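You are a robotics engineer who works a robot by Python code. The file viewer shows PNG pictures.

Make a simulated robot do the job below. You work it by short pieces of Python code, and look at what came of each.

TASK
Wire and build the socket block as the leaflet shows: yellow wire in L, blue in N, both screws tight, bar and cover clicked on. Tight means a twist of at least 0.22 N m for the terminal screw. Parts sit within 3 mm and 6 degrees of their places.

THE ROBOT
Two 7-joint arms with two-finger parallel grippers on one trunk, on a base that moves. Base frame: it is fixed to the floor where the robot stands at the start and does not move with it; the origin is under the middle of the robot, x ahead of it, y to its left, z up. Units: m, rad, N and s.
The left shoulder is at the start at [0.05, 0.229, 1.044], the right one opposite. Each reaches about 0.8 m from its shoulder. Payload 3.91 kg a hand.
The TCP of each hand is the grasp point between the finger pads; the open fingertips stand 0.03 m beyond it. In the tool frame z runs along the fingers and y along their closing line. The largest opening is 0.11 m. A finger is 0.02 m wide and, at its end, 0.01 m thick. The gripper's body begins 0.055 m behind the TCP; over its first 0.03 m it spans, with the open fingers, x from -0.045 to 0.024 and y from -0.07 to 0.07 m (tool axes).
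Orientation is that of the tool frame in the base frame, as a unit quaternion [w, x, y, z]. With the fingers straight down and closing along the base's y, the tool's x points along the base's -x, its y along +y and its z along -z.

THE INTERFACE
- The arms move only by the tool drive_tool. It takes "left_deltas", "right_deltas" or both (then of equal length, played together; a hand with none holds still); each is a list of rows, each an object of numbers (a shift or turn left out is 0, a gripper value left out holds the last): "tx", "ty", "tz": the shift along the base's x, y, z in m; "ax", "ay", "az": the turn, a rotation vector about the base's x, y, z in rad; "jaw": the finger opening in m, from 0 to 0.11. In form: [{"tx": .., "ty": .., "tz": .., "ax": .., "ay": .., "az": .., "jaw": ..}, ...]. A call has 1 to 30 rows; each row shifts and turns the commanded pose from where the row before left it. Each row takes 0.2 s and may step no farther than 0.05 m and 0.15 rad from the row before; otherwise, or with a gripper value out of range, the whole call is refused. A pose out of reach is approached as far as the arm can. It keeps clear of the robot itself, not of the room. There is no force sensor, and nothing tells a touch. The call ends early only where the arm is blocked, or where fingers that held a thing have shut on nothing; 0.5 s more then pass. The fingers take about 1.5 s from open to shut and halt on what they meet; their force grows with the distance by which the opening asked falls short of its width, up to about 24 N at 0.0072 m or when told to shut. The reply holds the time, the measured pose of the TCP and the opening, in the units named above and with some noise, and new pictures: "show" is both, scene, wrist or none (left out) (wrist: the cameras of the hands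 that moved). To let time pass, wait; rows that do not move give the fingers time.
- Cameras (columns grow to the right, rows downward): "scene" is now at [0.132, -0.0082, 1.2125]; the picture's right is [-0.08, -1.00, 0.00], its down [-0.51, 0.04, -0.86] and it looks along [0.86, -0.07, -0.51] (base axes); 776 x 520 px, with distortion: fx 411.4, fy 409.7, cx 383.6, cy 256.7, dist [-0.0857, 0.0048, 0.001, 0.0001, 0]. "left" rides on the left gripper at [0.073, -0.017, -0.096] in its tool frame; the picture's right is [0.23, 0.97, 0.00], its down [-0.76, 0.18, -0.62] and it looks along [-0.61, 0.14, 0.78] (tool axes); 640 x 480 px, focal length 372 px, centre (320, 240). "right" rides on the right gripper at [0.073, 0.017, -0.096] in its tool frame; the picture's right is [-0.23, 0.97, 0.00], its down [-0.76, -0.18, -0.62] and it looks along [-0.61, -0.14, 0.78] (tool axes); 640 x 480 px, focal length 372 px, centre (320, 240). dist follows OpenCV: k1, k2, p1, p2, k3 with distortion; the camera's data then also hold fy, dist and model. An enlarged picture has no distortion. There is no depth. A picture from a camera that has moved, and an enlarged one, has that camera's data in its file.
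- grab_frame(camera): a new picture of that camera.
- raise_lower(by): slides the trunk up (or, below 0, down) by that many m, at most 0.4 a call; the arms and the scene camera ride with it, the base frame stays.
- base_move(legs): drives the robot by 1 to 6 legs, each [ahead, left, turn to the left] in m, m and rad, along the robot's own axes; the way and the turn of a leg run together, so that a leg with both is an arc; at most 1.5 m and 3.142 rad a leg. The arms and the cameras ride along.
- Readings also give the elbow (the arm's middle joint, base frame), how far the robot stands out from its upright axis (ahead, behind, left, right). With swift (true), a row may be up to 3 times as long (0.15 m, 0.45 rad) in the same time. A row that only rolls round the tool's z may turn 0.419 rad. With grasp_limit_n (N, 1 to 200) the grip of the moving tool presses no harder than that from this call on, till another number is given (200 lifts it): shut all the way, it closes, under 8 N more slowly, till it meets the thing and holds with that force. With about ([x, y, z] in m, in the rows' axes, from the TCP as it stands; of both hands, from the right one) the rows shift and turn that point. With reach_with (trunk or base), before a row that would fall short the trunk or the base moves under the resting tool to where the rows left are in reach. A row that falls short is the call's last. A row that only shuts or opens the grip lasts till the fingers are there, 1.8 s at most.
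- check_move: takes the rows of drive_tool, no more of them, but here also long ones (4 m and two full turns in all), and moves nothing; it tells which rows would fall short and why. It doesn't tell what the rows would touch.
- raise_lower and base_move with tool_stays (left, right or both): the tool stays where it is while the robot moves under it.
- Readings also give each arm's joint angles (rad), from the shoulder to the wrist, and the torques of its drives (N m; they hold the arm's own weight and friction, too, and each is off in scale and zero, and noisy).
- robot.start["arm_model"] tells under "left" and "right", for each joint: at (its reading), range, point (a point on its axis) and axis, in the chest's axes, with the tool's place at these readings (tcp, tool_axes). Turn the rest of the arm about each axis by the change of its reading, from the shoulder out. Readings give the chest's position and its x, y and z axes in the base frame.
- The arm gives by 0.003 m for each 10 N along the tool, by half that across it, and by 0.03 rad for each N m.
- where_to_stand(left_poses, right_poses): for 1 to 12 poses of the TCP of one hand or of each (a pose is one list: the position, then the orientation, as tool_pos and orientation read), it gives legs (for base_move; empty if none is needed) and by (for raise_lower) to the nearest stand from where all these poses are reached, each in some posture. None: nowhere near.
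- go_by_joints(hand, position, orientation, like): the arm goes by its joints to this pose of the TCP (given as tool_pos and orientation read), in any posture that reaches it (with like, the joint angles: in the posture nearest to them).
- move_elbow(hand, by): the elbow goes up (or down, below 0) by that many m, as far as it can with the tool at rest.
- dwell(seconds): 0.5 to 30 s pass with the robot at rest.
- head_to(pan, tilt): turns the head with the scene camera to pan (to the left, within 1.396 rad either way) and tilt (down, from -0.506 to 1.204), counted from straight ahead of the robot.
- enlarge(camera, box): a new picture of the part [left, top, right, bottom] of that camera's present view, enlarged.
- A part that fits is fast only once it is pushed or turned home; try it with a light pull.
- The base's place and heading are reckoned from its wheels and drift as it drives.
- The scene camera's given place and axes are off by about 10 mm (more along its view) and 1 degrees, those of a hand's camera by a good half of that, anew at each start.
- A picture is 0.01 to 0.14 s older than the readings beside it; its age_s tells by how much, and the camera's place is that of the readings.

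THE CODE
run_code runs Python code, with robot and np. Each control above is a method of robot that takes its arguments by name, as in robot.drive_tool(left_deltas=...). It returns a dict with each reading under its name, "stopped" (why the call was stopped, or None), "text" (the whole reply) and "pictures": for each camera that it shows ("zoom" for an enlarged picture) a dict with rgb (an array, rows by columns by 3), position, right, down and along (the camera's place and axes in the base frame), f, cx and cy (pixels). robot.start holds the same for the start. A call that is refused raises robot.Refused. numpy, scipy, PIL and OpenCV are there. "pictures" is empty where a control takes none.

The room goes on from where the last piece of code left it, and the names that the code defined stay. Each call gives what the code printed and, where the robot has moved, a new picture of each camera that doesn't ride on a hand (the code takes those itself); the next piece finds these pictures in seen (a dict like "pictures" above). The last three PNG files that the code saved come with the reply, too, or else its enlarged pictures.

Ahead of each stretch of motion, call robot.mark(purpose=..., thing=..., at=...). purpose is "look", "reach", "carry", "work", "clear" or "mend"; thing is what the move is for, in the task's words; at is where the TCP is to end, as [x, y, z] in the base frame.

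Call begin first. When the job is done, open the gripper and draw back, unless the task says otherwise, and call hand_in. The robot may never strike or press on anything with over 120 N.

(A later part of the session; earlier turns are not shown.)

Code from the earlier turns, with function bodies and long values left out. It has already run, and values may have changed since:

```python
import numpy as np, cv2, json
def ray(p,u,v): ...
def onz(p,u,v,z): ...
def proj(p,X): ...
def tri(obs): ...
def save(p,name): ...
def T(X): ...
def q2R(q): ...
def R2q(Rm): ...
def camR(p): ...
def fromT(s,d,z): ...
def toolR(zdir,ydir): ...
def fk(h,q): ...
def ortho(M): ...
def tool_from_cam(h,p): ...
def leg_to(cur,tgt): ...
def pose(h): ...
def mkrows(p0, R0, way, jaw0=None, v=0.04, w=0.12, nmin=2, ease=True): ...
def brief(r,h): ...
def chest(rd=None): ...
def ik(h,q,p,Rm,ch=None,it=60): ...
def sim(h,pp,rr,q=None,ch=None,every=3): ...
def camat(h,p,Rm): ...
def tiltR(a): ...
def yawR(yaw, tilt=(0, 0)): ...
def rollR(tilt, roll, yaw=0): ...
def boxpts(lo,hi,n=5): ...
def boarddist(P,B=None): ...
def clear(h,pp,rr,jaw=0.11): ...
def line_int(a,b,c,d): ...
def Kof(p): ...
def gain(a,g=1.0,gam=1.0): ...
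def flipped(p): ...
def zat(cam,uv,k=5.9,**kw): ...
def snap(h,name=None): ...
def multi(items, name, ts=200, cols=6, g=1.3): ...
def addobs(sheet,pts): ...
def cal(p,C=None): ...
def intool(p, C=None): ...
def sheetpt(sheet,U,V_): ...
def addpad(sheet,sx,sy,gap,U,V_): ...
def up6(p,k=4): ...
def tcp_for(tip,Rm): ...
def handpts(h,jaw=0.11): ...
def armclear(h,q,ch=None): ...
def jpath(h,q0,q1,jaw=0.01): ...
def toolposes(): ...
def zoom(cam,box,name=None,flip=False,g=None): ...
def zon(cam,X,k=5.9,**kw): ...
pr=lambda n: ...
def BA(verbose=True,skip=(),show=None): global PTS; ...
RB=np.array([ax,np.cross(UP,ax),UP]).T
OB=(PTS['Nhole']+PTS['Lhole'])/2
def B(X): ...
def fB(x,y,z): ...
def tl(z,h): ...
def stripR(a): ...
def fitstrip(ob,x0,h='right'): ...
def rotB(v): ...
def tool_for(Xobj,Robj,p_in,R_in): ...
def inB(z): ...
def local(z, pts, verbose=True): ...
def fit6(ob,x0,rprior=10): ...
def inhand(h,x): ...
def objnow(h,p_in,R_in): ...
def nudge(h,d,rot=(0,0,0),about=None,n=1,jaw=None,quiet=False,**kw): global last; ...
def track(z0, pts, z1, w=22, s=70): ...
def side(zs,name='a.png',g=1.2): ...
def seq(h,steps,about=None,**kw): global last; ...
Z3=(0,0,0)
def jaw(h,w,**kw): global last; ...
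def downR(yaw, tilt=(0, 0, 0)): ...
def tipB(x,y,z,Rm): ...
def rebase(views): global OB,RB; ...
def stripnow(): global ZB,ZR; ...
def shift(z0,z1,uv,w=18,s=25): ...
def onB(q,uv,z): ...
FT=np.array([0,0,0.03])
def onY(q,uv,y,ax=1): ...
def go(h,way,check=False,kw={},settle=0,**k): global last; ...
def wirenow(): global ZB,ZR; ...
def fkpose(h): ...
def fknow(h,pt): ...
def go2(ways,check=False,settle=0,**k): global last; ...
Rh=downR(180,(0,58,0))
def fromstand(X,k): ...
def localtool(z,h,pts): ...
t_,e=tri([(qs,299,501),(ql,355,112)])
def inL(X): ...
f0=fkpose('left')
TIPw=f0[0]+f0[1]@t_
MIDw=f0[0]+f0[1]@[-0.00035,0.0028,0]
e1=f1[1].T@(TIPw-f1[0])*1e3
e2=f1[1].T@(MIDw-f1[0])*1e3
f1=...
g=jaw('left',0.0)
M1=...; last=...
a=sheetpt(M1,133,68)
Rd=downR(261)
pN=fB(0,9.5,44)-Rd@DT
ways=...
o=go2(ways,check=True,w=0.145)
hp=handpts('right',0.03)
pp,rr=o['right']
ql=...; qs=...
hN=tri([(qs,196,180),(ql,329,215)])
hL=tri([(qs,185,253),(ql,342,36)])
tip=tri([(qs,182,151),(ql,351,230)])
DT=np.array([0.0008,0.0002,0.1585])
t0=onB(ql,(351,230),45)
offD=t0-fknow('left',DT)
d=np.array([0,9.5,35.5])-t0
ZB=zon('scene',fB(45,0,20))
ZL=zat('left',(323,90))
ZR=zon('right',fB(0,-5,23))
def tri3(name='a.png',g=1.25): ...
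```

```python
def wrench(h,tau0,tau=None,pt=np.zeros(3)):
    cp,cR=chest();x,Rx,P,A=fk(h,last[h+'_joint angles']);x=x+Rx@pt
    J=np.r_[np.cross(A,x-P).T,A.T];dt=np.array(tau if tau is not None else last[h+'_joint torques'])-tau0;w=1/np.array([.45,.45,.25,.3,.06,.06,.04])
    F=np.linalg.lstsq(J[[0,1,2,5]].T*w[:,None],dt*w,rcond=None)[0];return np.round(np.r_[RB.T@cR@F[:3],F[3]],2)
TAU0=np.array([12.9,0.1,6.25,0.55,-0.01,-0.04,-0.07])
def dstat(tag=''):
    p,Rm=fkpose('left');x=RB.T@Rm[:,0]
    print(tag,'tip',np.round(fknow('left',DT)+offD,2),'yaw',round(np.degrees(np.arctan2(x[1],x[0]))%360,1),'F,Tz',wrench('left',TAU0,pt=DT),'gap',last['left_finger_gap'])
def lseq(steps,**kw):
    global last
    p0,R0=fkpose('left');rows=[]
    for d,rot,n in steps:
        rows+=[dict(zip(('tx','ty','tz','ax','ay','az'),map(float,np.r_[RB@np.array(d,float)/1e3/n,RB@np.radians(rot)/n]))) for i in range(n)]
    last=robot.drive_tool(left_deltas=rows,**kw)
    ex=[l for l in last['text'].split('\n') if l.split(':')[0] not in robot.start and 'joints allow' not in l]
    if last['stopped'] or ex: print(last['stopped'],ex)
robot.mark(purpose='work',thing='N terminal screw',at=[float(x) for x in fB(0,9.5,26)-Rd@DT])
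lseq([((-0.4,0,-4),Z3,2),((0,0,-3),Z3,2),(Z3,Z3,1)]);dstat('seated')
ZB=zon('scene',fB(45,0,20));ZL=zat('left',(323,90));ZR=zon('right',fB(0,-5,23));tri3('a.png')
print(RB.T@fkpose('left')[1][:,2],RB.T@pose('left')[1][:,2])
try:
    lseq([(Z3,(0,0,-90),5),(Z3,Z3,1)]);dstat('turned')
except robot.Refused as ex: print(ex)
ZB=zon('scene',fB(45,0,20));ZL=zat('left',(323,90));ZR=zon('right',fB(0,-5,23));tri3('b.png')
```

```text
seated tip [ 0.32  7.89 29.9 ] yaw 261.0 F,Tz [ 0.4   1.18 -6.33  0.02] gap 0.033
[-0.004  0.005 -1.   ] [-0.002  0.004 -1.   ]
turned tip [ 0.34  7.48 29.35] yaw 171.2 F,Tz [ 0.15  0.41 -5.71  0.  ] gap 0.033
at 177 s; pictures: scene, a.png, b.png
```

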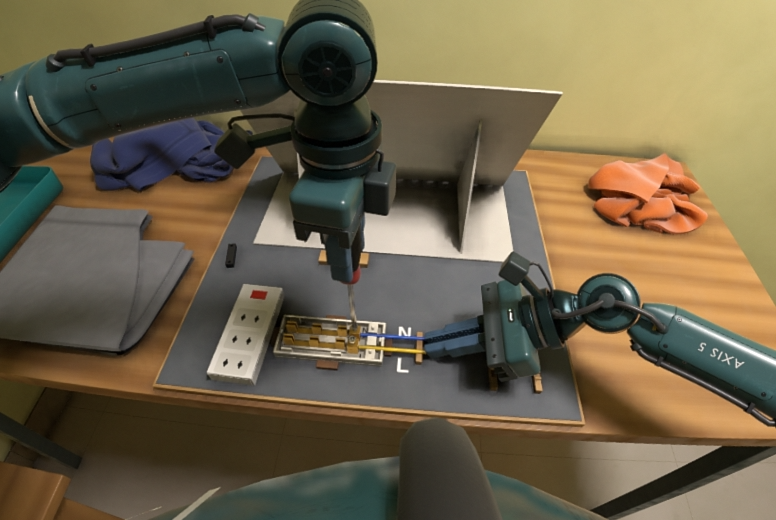

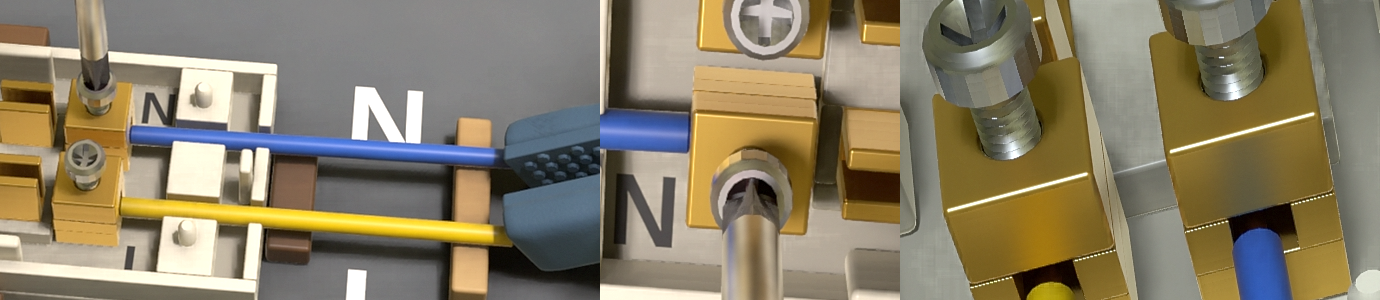

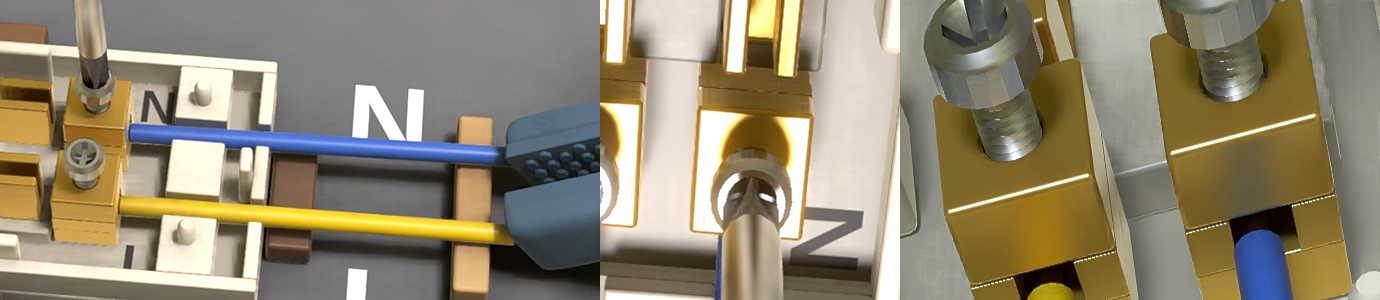

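```python
lseq([((0,0,-0.3),(0,0,-135),7),(Z3,Z3,1)],swift=True);dstat('turned')
def look(name='a.png'):
    global ZB,ZL,ZR
    ZB=zon('scene',fB(45,0,20));ZL=zat('left',(323,90));ZR=zon('right',fB(0,-5,23));tri3(name)
lseq([((0,0,7.5),Z3,2),(Z3,Z3,1),(Z3,(0,0,270),12),(Z3,Z3,1)]);dstat('back');look()
```

```text
turned tip [-0.28  7.22 29.53] yaw 36.2 F,Tz [ 0.61  0.68 -6.21 -0.03] gap 0.033
back tip [-0.06  8.5  33.57] yaw 306.3 F,Tz [ 0.15  0.19 -0.53 -0.02] gap 0.033
at 182 s; pictures: scene, a.png
```

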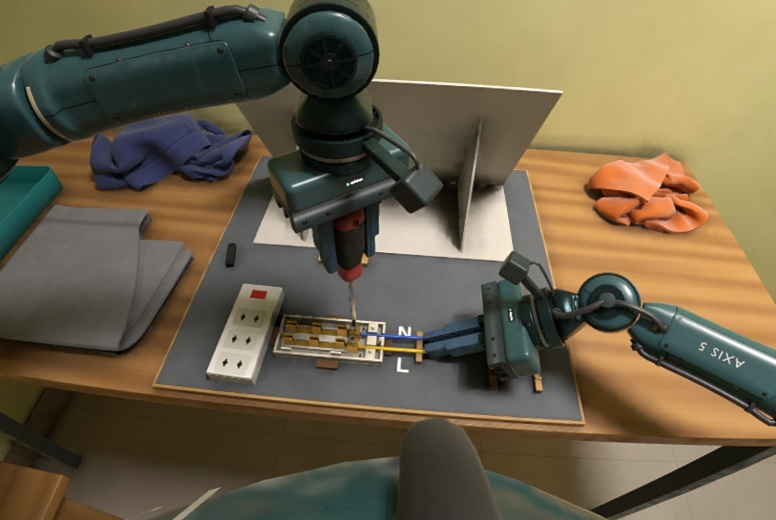

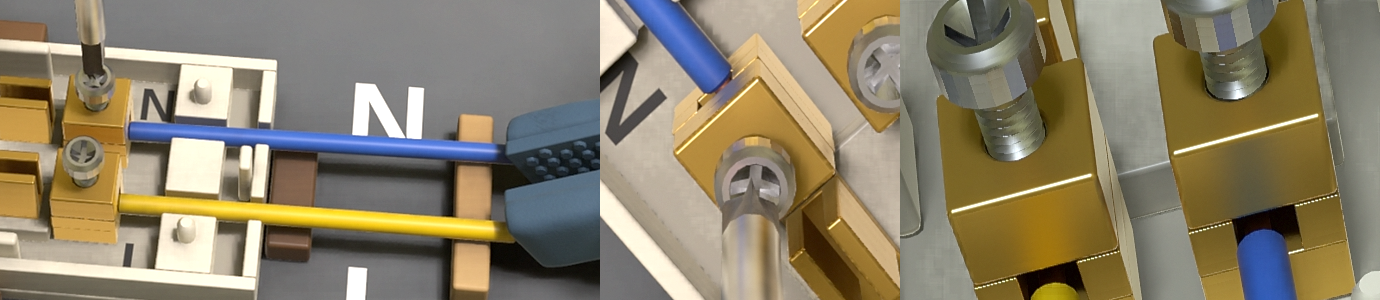

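```python
def tz(): return last['left_joint torques'][6]-TAU0[6]
YAW=306.
def turn(deg,n=None,dz=None):
    global YAW
    n=n or max(1,int(np.ceil(deg/22.6)))
    lseq([((0,0,-0.8*deg/360 if dz is None else dz),(0,0,-deg),n)],swift=True);YAW-=deg
def rewind():
    global YAW
    lseq([((0,0,7.5),Z3,2),(Z3,(0,0,270),12)]);YAW+=270
def seat(d=(0,0)): lseq([((d[0],d[1],-7.5),Z3,3)])
stop=False
for k in range(3):
    seat();dstat('seat')
    for j in range(2):
        turn(135);dstat('  turn %.2f'%tz())
        if abs(tz())>0.13: stop=True;break
    if stop: break
    rewind()
dstat('end');look()
```

```text
seat tip [ 0.21  7.45 30.27] yaw 306.1 F,Tz [ 0.61  0.25 -7.01  0.05] gap 0.033
  turn -0.07 tip [-0.47  6.88 29.26] yaw 171.5 F,Tz [ 1.18  0.52 -6.65 -0.07] gap 0.033
  turn -0.08 tip [ 1.34  7.35 28.81] yaw 36.4 F,Tz [ 0.4   0.44 -6.64 -0.08] gap 0.033
seat tip [ 0.97  7.23 29.04] yaw 306.0 F,Tz [ 0.22  0.36 -5.87 -0.11] gap 0.033
  turn -0.08 tip [ 0.24  8.35 29.94] yaw 171.3 F,Tz [ 0.37  0.8  -6.52 -0.07] gap 0.033
  turn -0.02 tip [ 0.97  7.96 27.07] yaw 36.1 F,Tz [ 0.01  0.42 -4.81 -0.02] gap 0.033
seat tip [ 0.71  7.87 28.3 ] yaw 306.3 F,Tz [ 0.88  0.12 -4.65 -0.03] gap 0.033
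  turn -0.07 tip [-0.51  7.71 27.85] yaw 171.4 F,Tz [ 0.55  1.76 -6.79 -0.07] gap 0.033
  turn -0.05 tip [ 0.2   8.95 27.79] yaw 36.5 F,Tz [ 1.13 -0.07 -4.65 -0.04] gap 0.033
end tip [-1.07  7.75 32.42] yaw 306.2 F,Tz [ 0.39  0.23  0.65 -0.03] gap 0.033
at 204 s; pictures: scene, a.png
```

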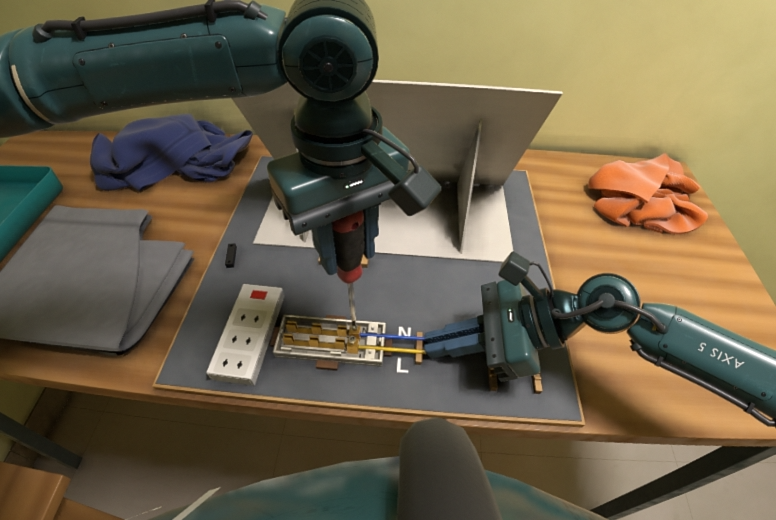

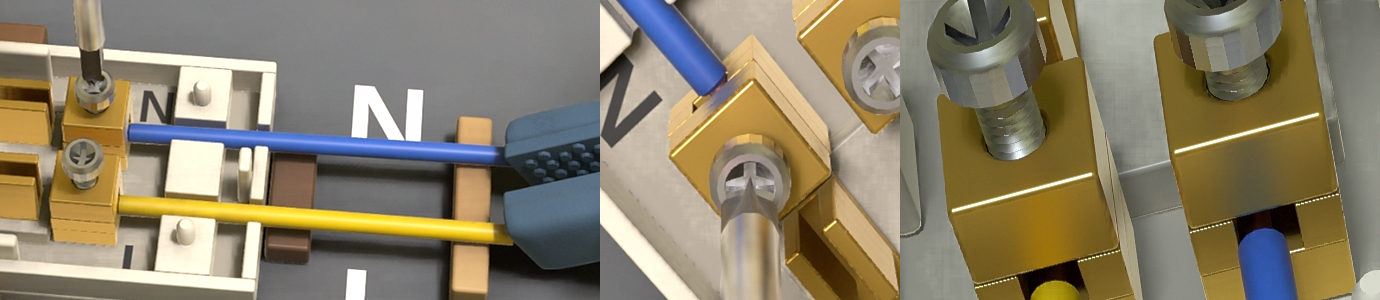

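```python
def tzavg(n=4):
    global last
    v=[tz()]
    for i in range(n): last=robot.drive_tool(left_deltas=[{'tx':0.0}]);v.append(tz())
    return np.mean(v),np.round(v,2)
def strokes(n,step=67.5):
    for k in range(n):
        seat();vals=[]
        while YAW>37:
            turn(step);vals.append(round(tz(),2))
            if abs(tz())>0.15:
                m,v=tzavg(2);print('check',v)
                if abs(m)>0.13: print(vals);dstat('rise');return True
        print(vals,end=' ');dstat('stroke');rewind()
    return False
hit=strokes(3);look()
```

```text
[np.float64(-0.05), np.float64(-0.09), np.float64(0.01), np.float64(-0.05)] stroke tip [-0.49  8.6  28.1 ] yaw 36.2 F,Tz [ 1.47  0.39 -4.75 -0.04] gap 0.033
[np.float64(-0.04), np.float64(-0.04), np.float64(-0.03), np.float64(-0.05)] stroke tip [-0.66  7.18 25.74] yaw 36.1 F,Tz [ 0.4   0.11 -2.18 -0.04] gap 0.033
check [-0.76 -0.61 -0.57]
[np.float64(-0.04), np.float64(-0.03), np.float64(0.04), np.float64(-0.76)]
rise tip [ 1.85  7.52 27.53] yaw 37.4 F,Tz [ 0.06 -0.13 -2.68 -0.56] gap 0.0333
at 227 s; pictures: scene, a.png
```

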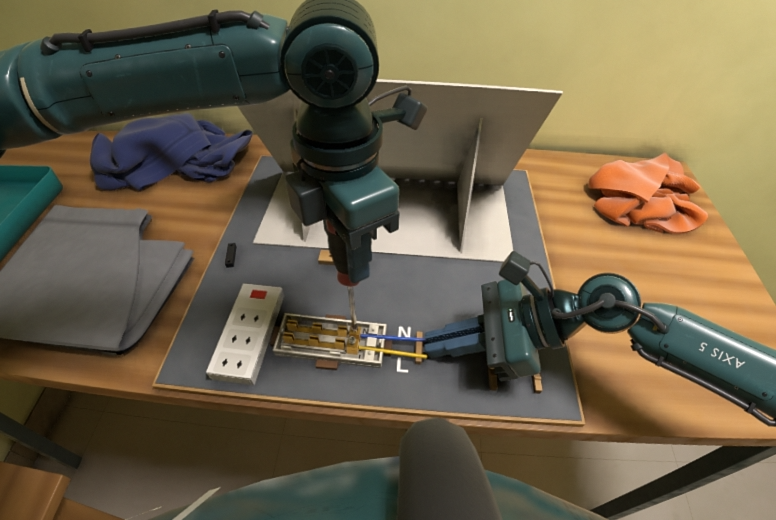

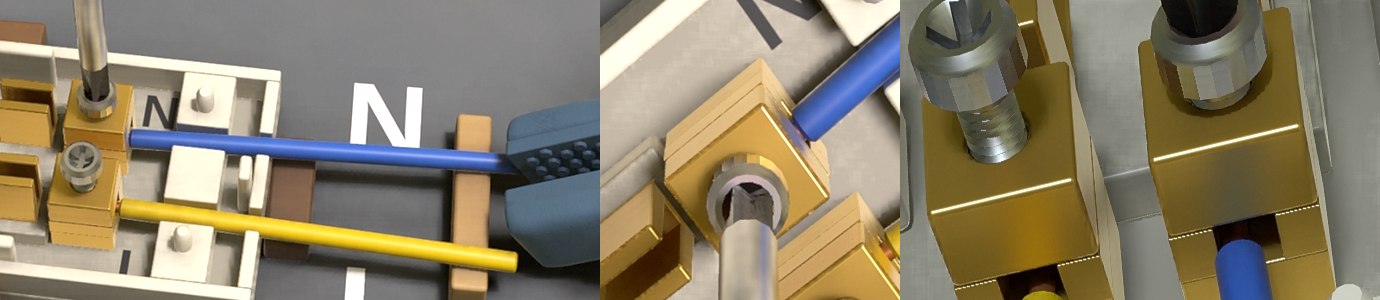

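```python
lseq([(Z3,(0,0,9),2),(Z3,Z3,1)]);YAW+=9;dstat('eased')
lseq([((0,0,13),Z3,3)]);dstat('lifted')
ZB=zoom('scene',[265,285,455,412],'b.png',g=1.2);ZL=zat('left',(323,90),k=3);ZR=zon('right',fB(0,-5,23));side([ZL,ZR])
```

```text
eased tip [ 1.42  6.93 27.53] yaw 44.9 F,Tz [-0.13  0.21 -3.64  0.1 ] gap 0.0332
lifted tip [ 0.58  7.23 39.49] yaw 45.1 F,Tz [-0.27 -0.12  2.68  0.02] gap 0.0332
at 228 s; pictures: scene, b.png, a.png
```

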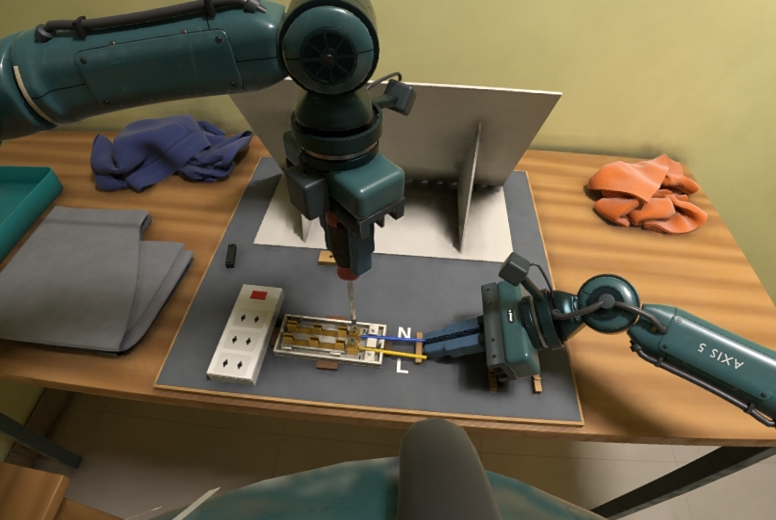

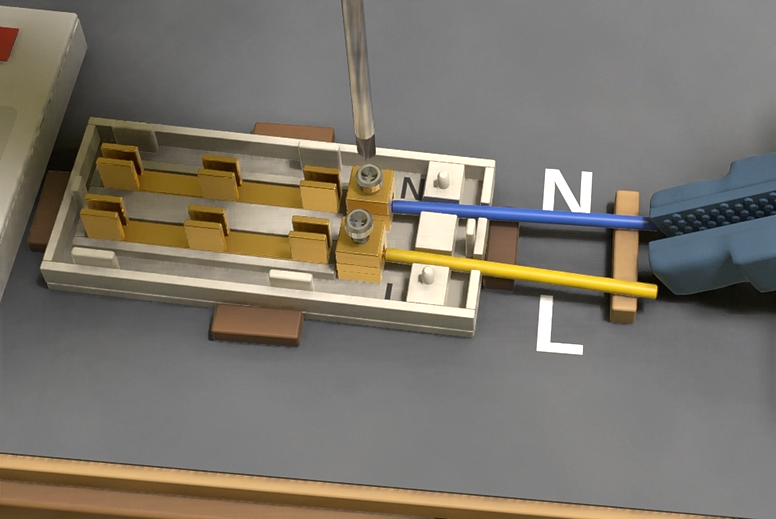

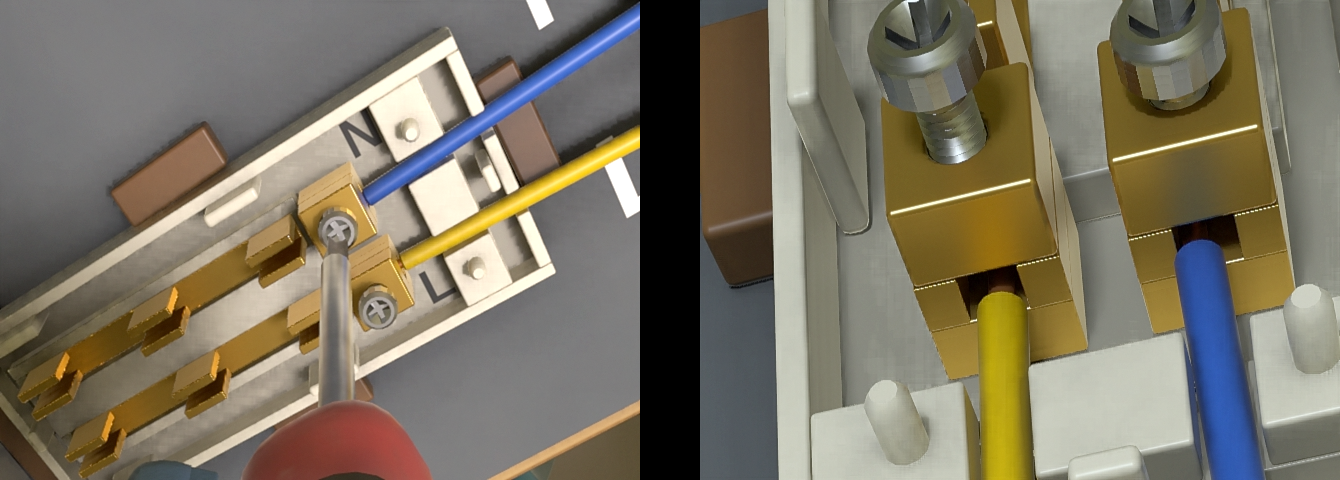

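```python
RB_old,OB_old=RB.copy(),OB.copy()
qs,ql=rebase([(ZB,dict(b_fr=(495,159),b_nr=(475,316),b_fl=(89,117),b_nl=(41,268),pegN=(442,173),pegL=(427,269))),(ZL,dict(b_fr=(450,32),b_nr=(556,271),pegN=(411,135),pegL=(479,274)))])
qr=local(ZR,dict(pegN=(606,295),pegL=(184,392)))
for n,a,b in (('blue ins',(392,206),(367,199)),('yel ins',(386,255),(402,264)),('L head',(358,221),(378,310)),('N head',(368,177),(338,230))): print(n,tri([(qs,*a),(ql,*b)]))
print('yel end',onB(qs,(656,292),12.4),'blue',onB(qs,(650,224),12.4),'ft',fknow('right',FT))
Z=zat('left',(323,110));Z2=zon('scene',fB(0,0,35))
save(cv2.resize(gain(np.hstack([Z['rgb'][40:340,250:550],Z2['rgb'][110:410,240:540]]),1.3,.85),None,fx=2,fy=2,interpolation=cv2.INTER_CUBIC),'a.png')
```

```text
base moved [ 0.02 -0.9  -1.55]
scene shift [-0.01  0.04  0.61] res [-0.2 -0.9 -0.6  0.   0.1 -0.3 -1.4  0.6  0.9 -0.   1.2  0.3]
left shift [ 0.03 -0.17 -0.3 ] res [ 0.9  2.6  0.7  0.5 -1.2 -2.3 -0.3 -0.9]
right shift [1.46 0.47 0.03] res [ 1.1 -0.3 -1.1  0.5]
blue ins (array([ 7.532,  8.173, 11.544]), [array([0.3, 0. ]), array([-0.3,  0.2])])
yel ins (array([ 7.904, -9.512, 10.845]), [array([-0.8, -0.1]), array([ 0.9, -0.6])])
L head (array([ 0.097, -9.531, 30.998]), [array([0.2, 0. ]), array([-0.2,  0.1])])
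N head (array([ 0.132,  9.454, 26.223]), [array([0.7, 0.1]), array([-0.9,  0.6])])
yel end [ 95.776 -13.198  12.4  ] blue [92.693 11.017 12.4  ] ft [96.295  5.633 14.302]
at 228 s; pictures: a.png
```

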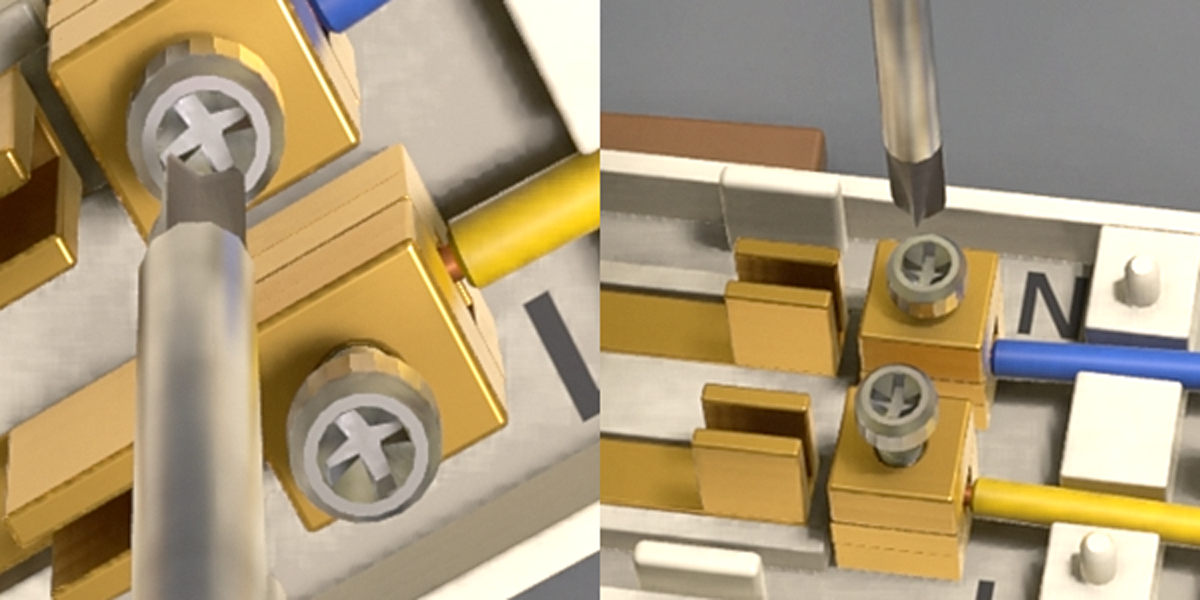

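```python
def same(z,q,zref):
    r_=inB(z);r_['position']=r_['position']+q['position']-inB(zref)['position'];return r_
q1=same(Z,ql,ZL);q2=same(Z2,qs,ZB)
tip,e=tri([(q1,250+101,40+88),(q2,240+159,110+111)]);print(tip,e)
print('N',tri([(q1,250+103,40+68),(q2,240+163,110+133)]),'L',tri([(q1,250+182.5,40+224),(q2,240+148,110+198)]))
tp,tR=Z['tool']['left'];print('in tool',tR.T@(fB(*(tip-(ql['position']-inB(ZL)['position'])))-tp)*1e3,'fk',fknow('left',DT))
q=intool(Z)
for uv in ((250+99.5,40+127),(250+100,40+299)): print([np.round(onB(q,uv,z)*1e3,1) for z in (0.15,0.1)])
print(onY(intool(ZL),(336,402),0.0)*1e3,onB(intool(ZL),(336,402),0.058)*1e3)
ZL2=zat('left',(315,165),k=2.0);ZD=zoom('scene',[250,170,500,340]);side([ZD,ZL2],g=1.4)
```

```text
[ 0.044  9.953 35.844] [array([-2.3,  1.5]), array([1.3, 0.2])]
N (array([ 0.364,  9.474, 27.554]), [array([-0.4,  0.2]), array([0.2, 0. ])]) L (array([ 0.298, -9.45 , 31.773]), [array([ 0.1, -0.1]), array([-0., -0.])])
in tool [ -0.48    0.304 161.48 ] fk [ 0.381 10.569 41.295]
[array([ -0.8,   0.4, 150. ]), array([ 15. ,  -3.7, 100. ])]
[array([-19.3,   4.9, 150. ]), array([  0.4,  -0.1, 100. ])]
[-1.051  0.    81.319] [ 9.309 -2.625 58.   ]
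at 228 s; pictures: a.png
```

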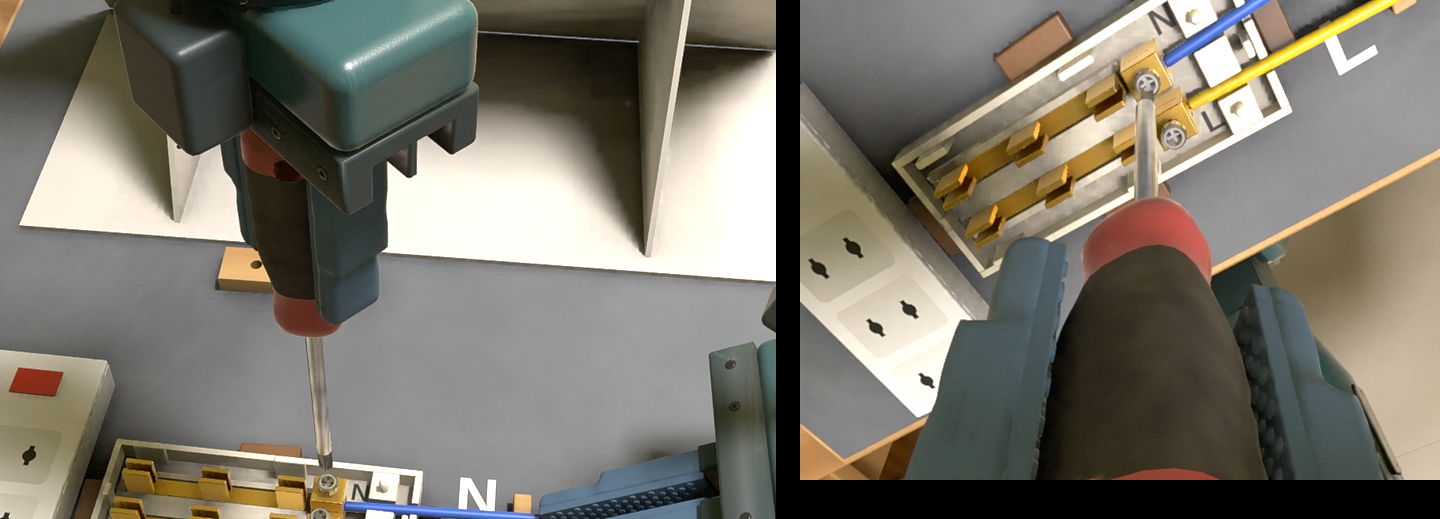

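```python
offD=tip-fknow('left',DT)
robot.mark(purpose='reach',thing='L terminal screw, with the screwdriver',at=[float(x) for x in fB(0,-9.5,29)-Rd@DT])
lseq([((0.1,-10,2),(0,0,133.5),6),((0.1,-9.4,-2.5),(0,0,133.5),6),(Z3,Z3,1)],swift=True);YAW=312.;dstat('over L')
seq('right',[((4,0,0),Z3,1,0.012),((0,-16.5,0),Z3,2),(Z3,Z3,1)]);print(fknow('right',FT))
ZB=zon('scene',fB(55,-5,20));ZL=zat('left',(323,100));ZR=zat('right',(328,195),k=4)
save(gain(np.hstack([ZB['rgb'][60:460,60:760],ZL['rgb'][0:400,200:500],ZR['rgb'][40:440,120:520]]),1.25,0.85),'a.png')
```

```text
over L tip [ 0.76 -9.34 35.28] yaw 313.6 F,Tz [ 0.12  0.13 -0.15  0.06] gap 0.0332
t 232.3 gap 0.0126 tau [8.89, 2.62, 4.94, 2.95, 0.73, -0.3, -0.06]  []
[100.078 -10.851  13.973]
at 232 s; pictures: scene, a.png
```

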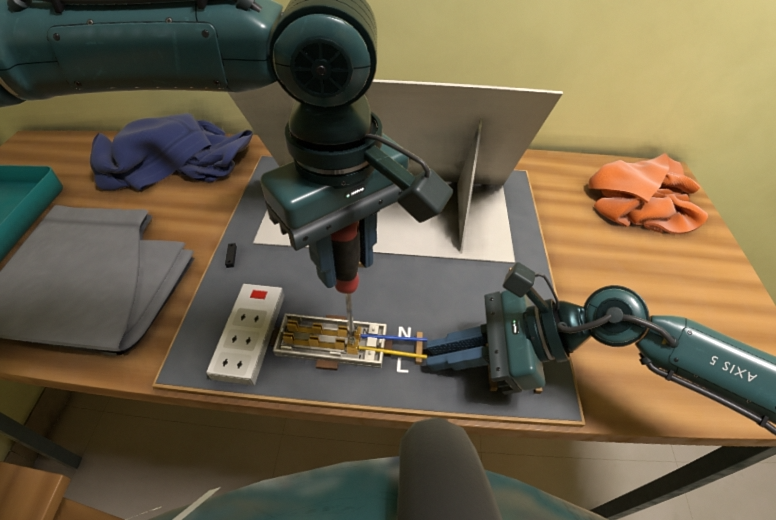

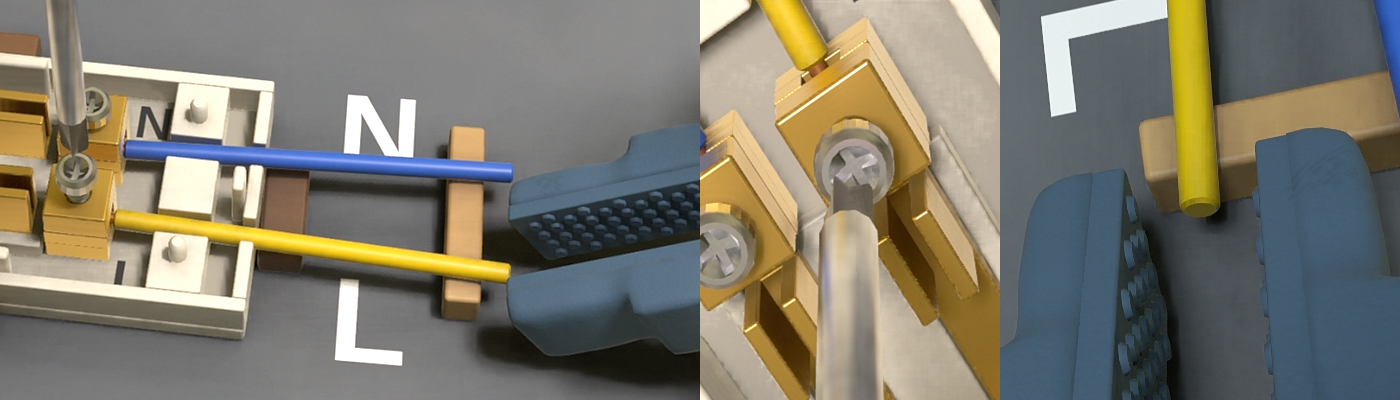

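```python
qs=local(ZB,{(0.2,-9.5,31.6):(136,233)},False);ql=local(ZL,{(0.2,-9.5,31.6):(357,166)},False)
tip,e=tri([(qs,138,217),(ql,351,186)]);print(tip,e,onB(ql,(351,186),35.3))
robot.mark(purpose='reach',thing='yellow wire',at=[float(x) for x in tipB(90,-9.5,13,Rh)])
seq('right',[((-10.3,-0.3,0),Z3,3),(Z3,Z3,1)]);print(fknow('right',FT))
g=jaw('right',0.0,grasp_limit_n=8)
seq('right',[((0,3.5,0),Z3,2),(Z3,Z3,1)]);print(fknow('right',FT))
robot.mark(purpose='work',thing='L terminal screw',at=[float(x) for x in fB(0,-9.5,26)-Rd@DT])
t0=(tip+onB(ql,(351,186),35.3))/2
lseq([(((0.2-t0[0])*.8,(-9.5-t0[1])*.8,-2),Z3,1),((0,0,-6.3),Z3,3),(Z3,Z3,1)]);dstat('seated');look()
```

```text
[ 0.545 -8.732 37.213] [array([-1.3, -0.7]), array([-0.8, -2.9])] [-0.281 -8.32  35.3  ]
t 233.2 gap 0.0126 tau [10.11, 1.68, 4.83, 2.81, 0.48, -0.46, 0.03]  []
[ 89.537 -11.59   15.28 ]
t 234.5 gap 0.0037 
t 235.4 gap 0.0037 tau [10.11, 1.27, 4.68, 2.68, 0.57, -0.47, -0.03]  []
[88.985 -9.067 14.551]
seated tip [  0.5  -10.95  26.59] yaw 313.4 F,Tz [ 0.13 -0.14 -2.79  0.01] gap 0.0332
at 237 s; pictures: scene, a.png
```

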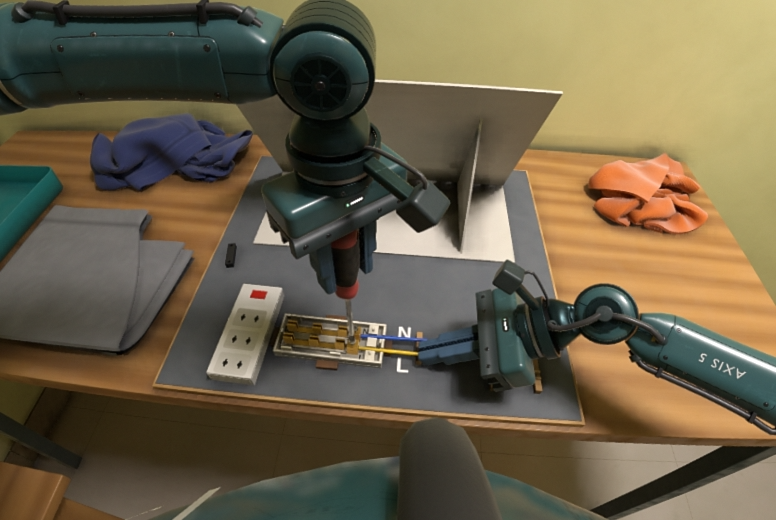

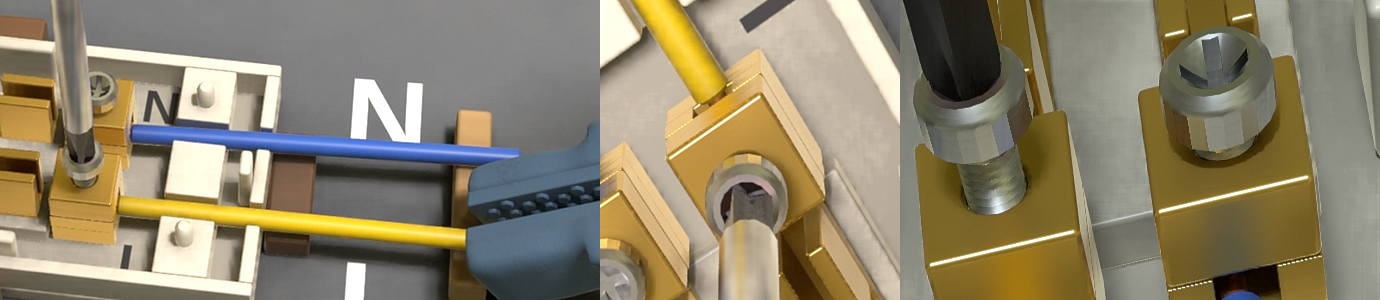

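```python
lseq([((0,0.3,-0.9),Z3,1)])
stop=False
for k in range(5):
    if k: seat()
    for j in range(2):
        turn(135)
        if abs(tz())>0.17: stop=True;break
    dstat('stroke %d %.2f'%(k,tz()))
    if stop: break
    rewind()
dstat('end');look()
```

```text
stroke 0 -0.11 tip [ 0.68 -8.72 25.4 ] yaw 43.4 F,Tz [ 0.2   0.39 -3.32 -0.11] gap 0.0332
stroke 1 -0.02 tip [-0.43 -9.1  25.69] yaw 43.7 F,Tz [ 0.09  0.19 -0.35 -0.01] gap 0.0332
stroke 2 0.00 tip [-0.53 -8.48 27.28] yaw 43.7 F,Tz [-0.35  0.1   0.18  0.01] gap 0.0332
stroke 3 -0.09 tip [ 0.29 -9.51 24.83] yaw 44.0 F,Tz [-0.    0.11 -0.38 -0.08] gap 0.0332
stroke 4 0.05 tip [-0.52 -8.9  24.1 ] yaw 43.8 F,Tz [ 0.88  0.55 -2.71  0.05] gap 0.0332
end tip [-0.46 -8.03 30.55] yaw 313.6 F,Tz [-0.03  0.3  -0.92 -0.02] gap 0.0332
at 273 s; pictures: scene, a.png
```

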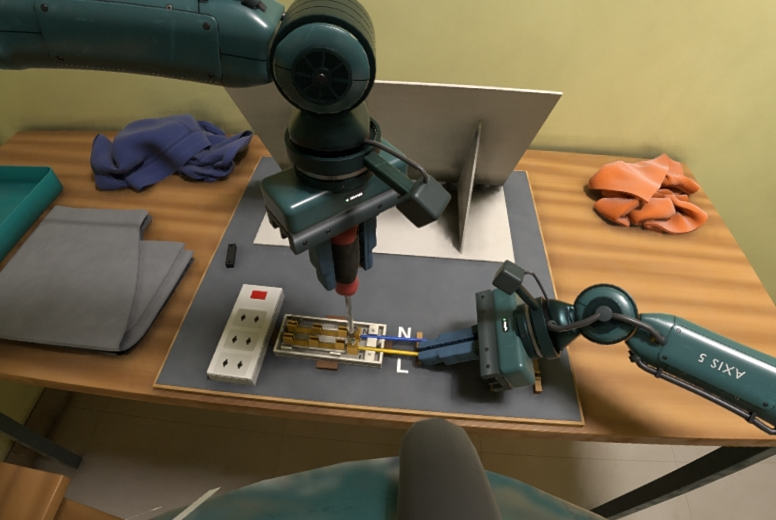

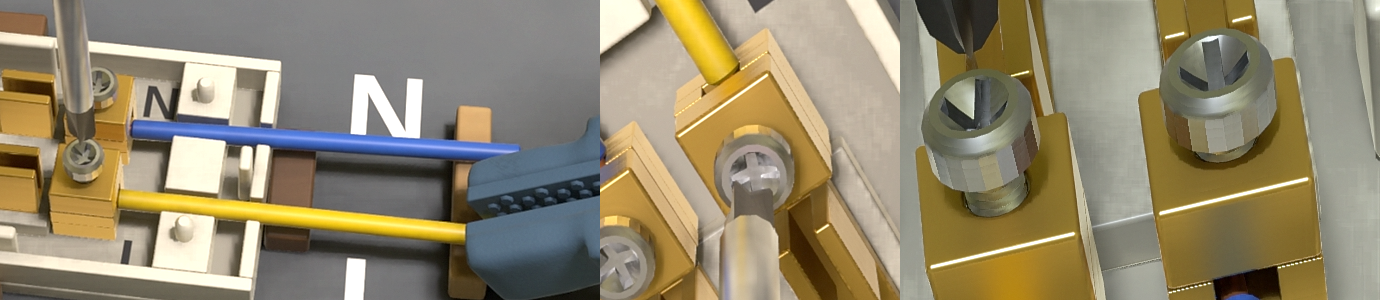

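```python
def strokes(n,step,extra=0):
    for k in range(n):
        lseq([((0,0,-7.5-(extra if k==0 else 0)),Z3,3)]);vals=[]
        while YAW>43:
            turn(step);vals.append(round(float(tz()),2))
            if abs(tz())>0.15:
                m,v=tzavg(2);print('check',v)
                if abs(m)>0.13: print(vals);dstat('rise');return True
        print(vals,end=' ');dstat('stroke');rewind()
    return False
hit=strokes(1,90,extra=1.8)
if not hit: hit=strokes(1,45)
look()
```

```text
[0.06, 0.04, -0.01] stroke tip [  1.25 -10.14  23.7 ] yaw 43.7 F,Tz [-0.03  0.89 -5.79 -0.  ] gap 0.0332
[-0.05, -0.03, -0.06, -0.08, -0.08, -0.04] stroke tip [-0.25 -9.37 23.12] yaw 43.7 F,Tz [ 0.91  0.22 -3.62 -0.03] gap 0.0332
at 290 s; pictures: scene, a.png
```

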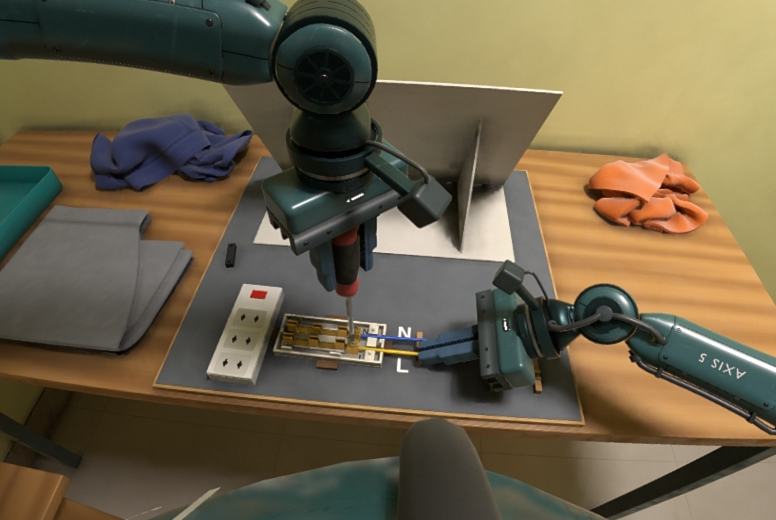

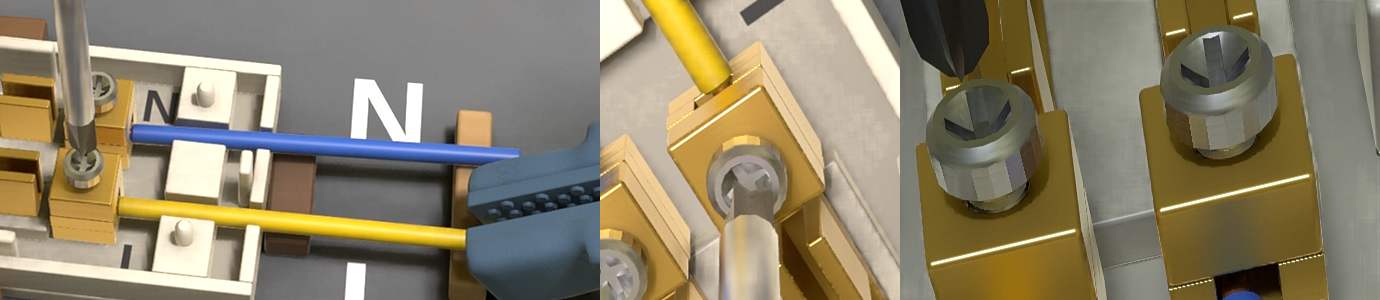

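```python
hit=strokes(1,18,extra=0.8);look()
```

```text
check [-0.35 -0.33 -0.39]
[-0.01, -0.04, 0.0, -0.08, -0.08, 0.0, 0.03, -0.01, -0.14, -0.35]
rise tip [-0.33 -9.82 23.52] yaw 134.6 F,Tz [-0.13  0.82 -3.21 -0.37] gap 0.0332
at 298 s; pictures: scene, a.png
```

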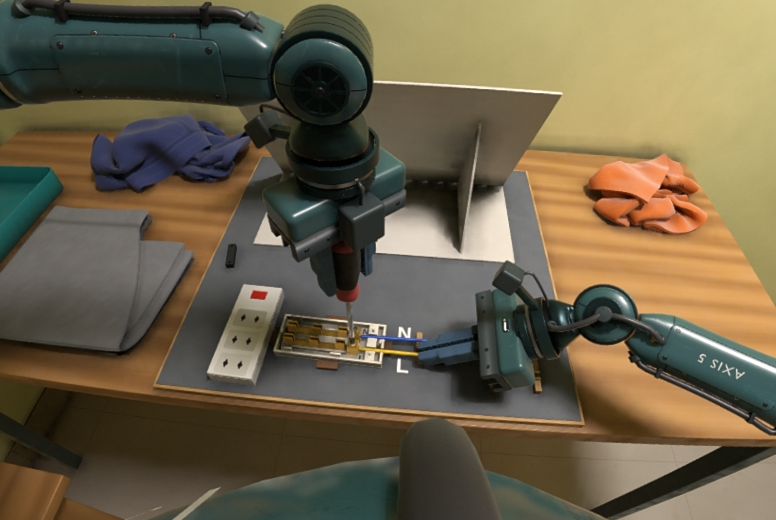

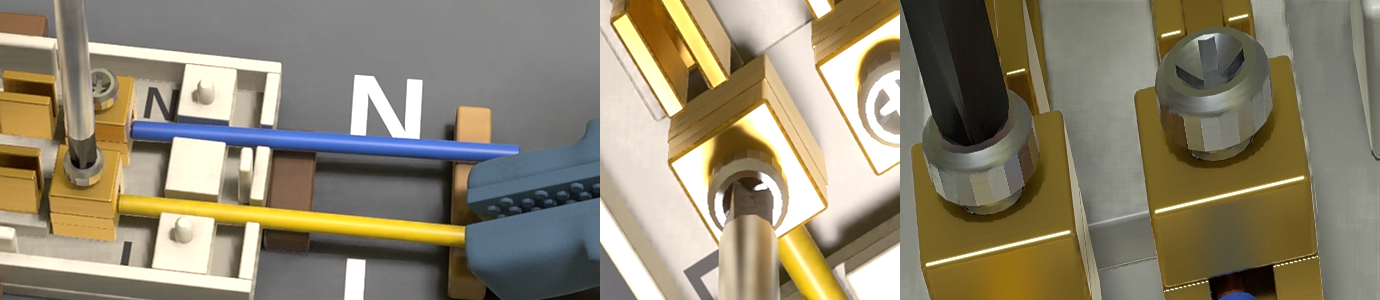

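```python
turn(4);print(tzavg(2))
robot.mark(purpose='clear',thing='L terminal screw',at=[float(x) for x in fB(0,-9.5,50)-Rd@DT])
lseq([(Z3,(0,0,5),1),((0,0,8),Z3,2),((0,0,20),Z3,2)]);YAW+=5;dstat('lifted')
robot.mark(purpose='work',thing='yellow wire',at=[float(x) for x in tipB(92,-9.5,13,Rh)])
Za=zat('scene',(392,342))
seq('right',[((3.5,0,0),Z3,3),(Z3,Z3,1)]);print(fknow('right',FT))
Zb=zat('scene',(392,342))
save(gain(np.hstack([Za['rgb'][110:410,60:720],Zb['rgb'][110:410,60:720]]),1.25,.85),'a.png')
ZL2=zat('left',(315,185),k=2.0);ZD=zoom('scene',[250,170,500,340]);side([ZD,ZL2],'b.png',g=1.5)
```

```text
(np.float64(-0.42), array([-0.51, -0.42, -0.33]))
lifted tip [-0.06 -7.85 49.84] yaw 134.7 F,Tz [-0.09  0.02  0.95 -0.04] gap 0.0332
t 301.6 gap 0.0037 tau [8.71, 3.67, 3.98, 2.05, 0.17, -0.02, -0.02]  []
[91.856 -8.672 14.239]
at 302 s; pictures: scene, a.png, b.png
```

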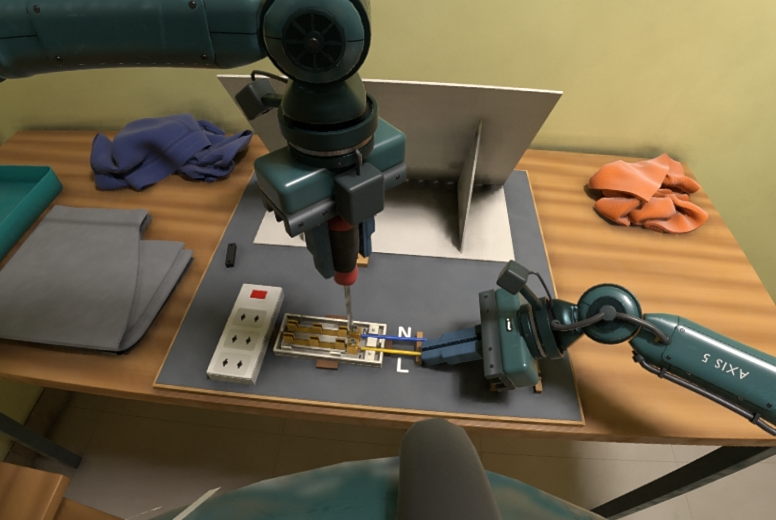

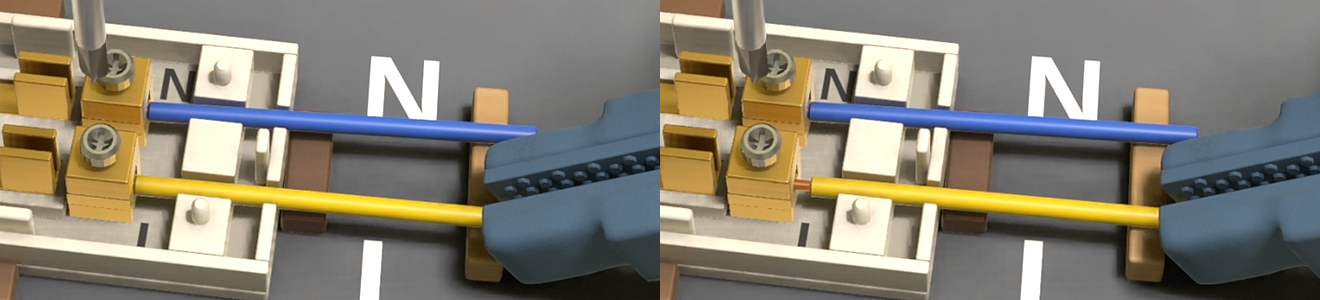

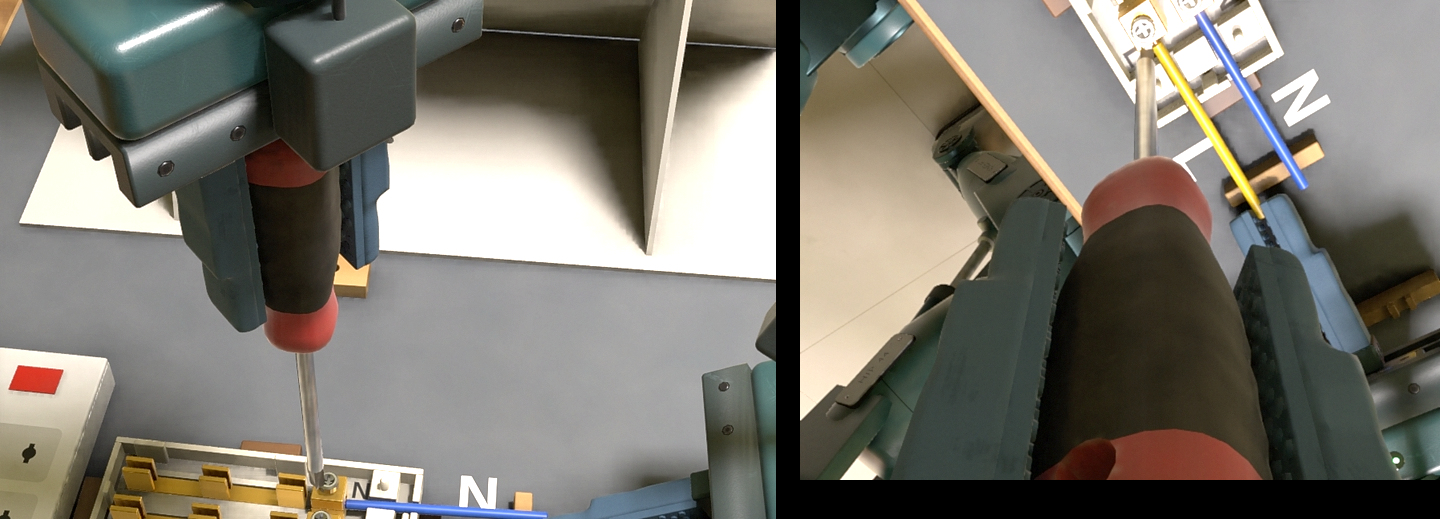

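```python
def tauavg(h,n=3):
    global last
    v=[last[h+'_joint torques']]
    for i in range(n): last=robot.dwell(seconds=0.5);v.append(last[h+'_joint torques'])
    return np.mean(v,0)
TR0=np.array([9.5,2.15,4.88,2.88,0.6,-0.38,-0.02])
t1=tauavg('right');print(t1,wrench('right',TR0,t1,pt=FT))
robot.mark(purpose='mend',thing='yellow wire',at=[float(x) for x in tipB(88,-9.5,13,Rh)])
for d in (-2.5,-1.5,-1.5):
    seq('right',[((d,0,0),Z3,2),(Z3,Z3,1)]);print(fknow('right',FT),wrench('right',TR0,pt=FT))
    Za=Zb;Zb=zat('scene',(392,342));print(' wire',shift(Za,Zb,(205,296),w=9),'base',shift(Za,Zb,(140,300),w=12))
ZR=zon('right',fB(5,0,17));side([Zb,ZR],g=1.3)
```

```text
[ 8.777  3.533  3.91   2.177  0.175 -0.065 -0.013] [ 1.43  0.06 -2.78 -0.  ]
t 303.8 gap 0.0037 tau [8.47, 1.12, 3.71, 3.0, 0.39, -0.23, -0.04]  []
[90.871 -8.275 14.021] [-3.34  0.11 -3.52  0.06]
 wire (array([-3.8,  0.2]), 0.92) base (array([-1.4,  0. ]), 0.97)
t 304.5 gap 0.0037 tau [9.32, 1.5, 3.8, 2.55, 0.39, -0.34, -0.01]  []
[88.536 -7.811 14.266] [-2.63  0.5  -3.16  0.  ]
 wire (array([-0.6,  4.6]), 0.67) base (array([1.6, 0. ]), 0.98)
t 305.2 gap 0.0037 tau [9.79, 0.74, 4.0, 3.29, 0.43, -0.54, 0.01]  []
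[88.612 -7.907 14.232] [-4.31  0.91 -2.95  0.  ]
 wire (array([0.4, 0. ]), 1.0) base (array([-0.4,  0. ]), 0.99)
at 305 s; pictures: scene, a.png
```

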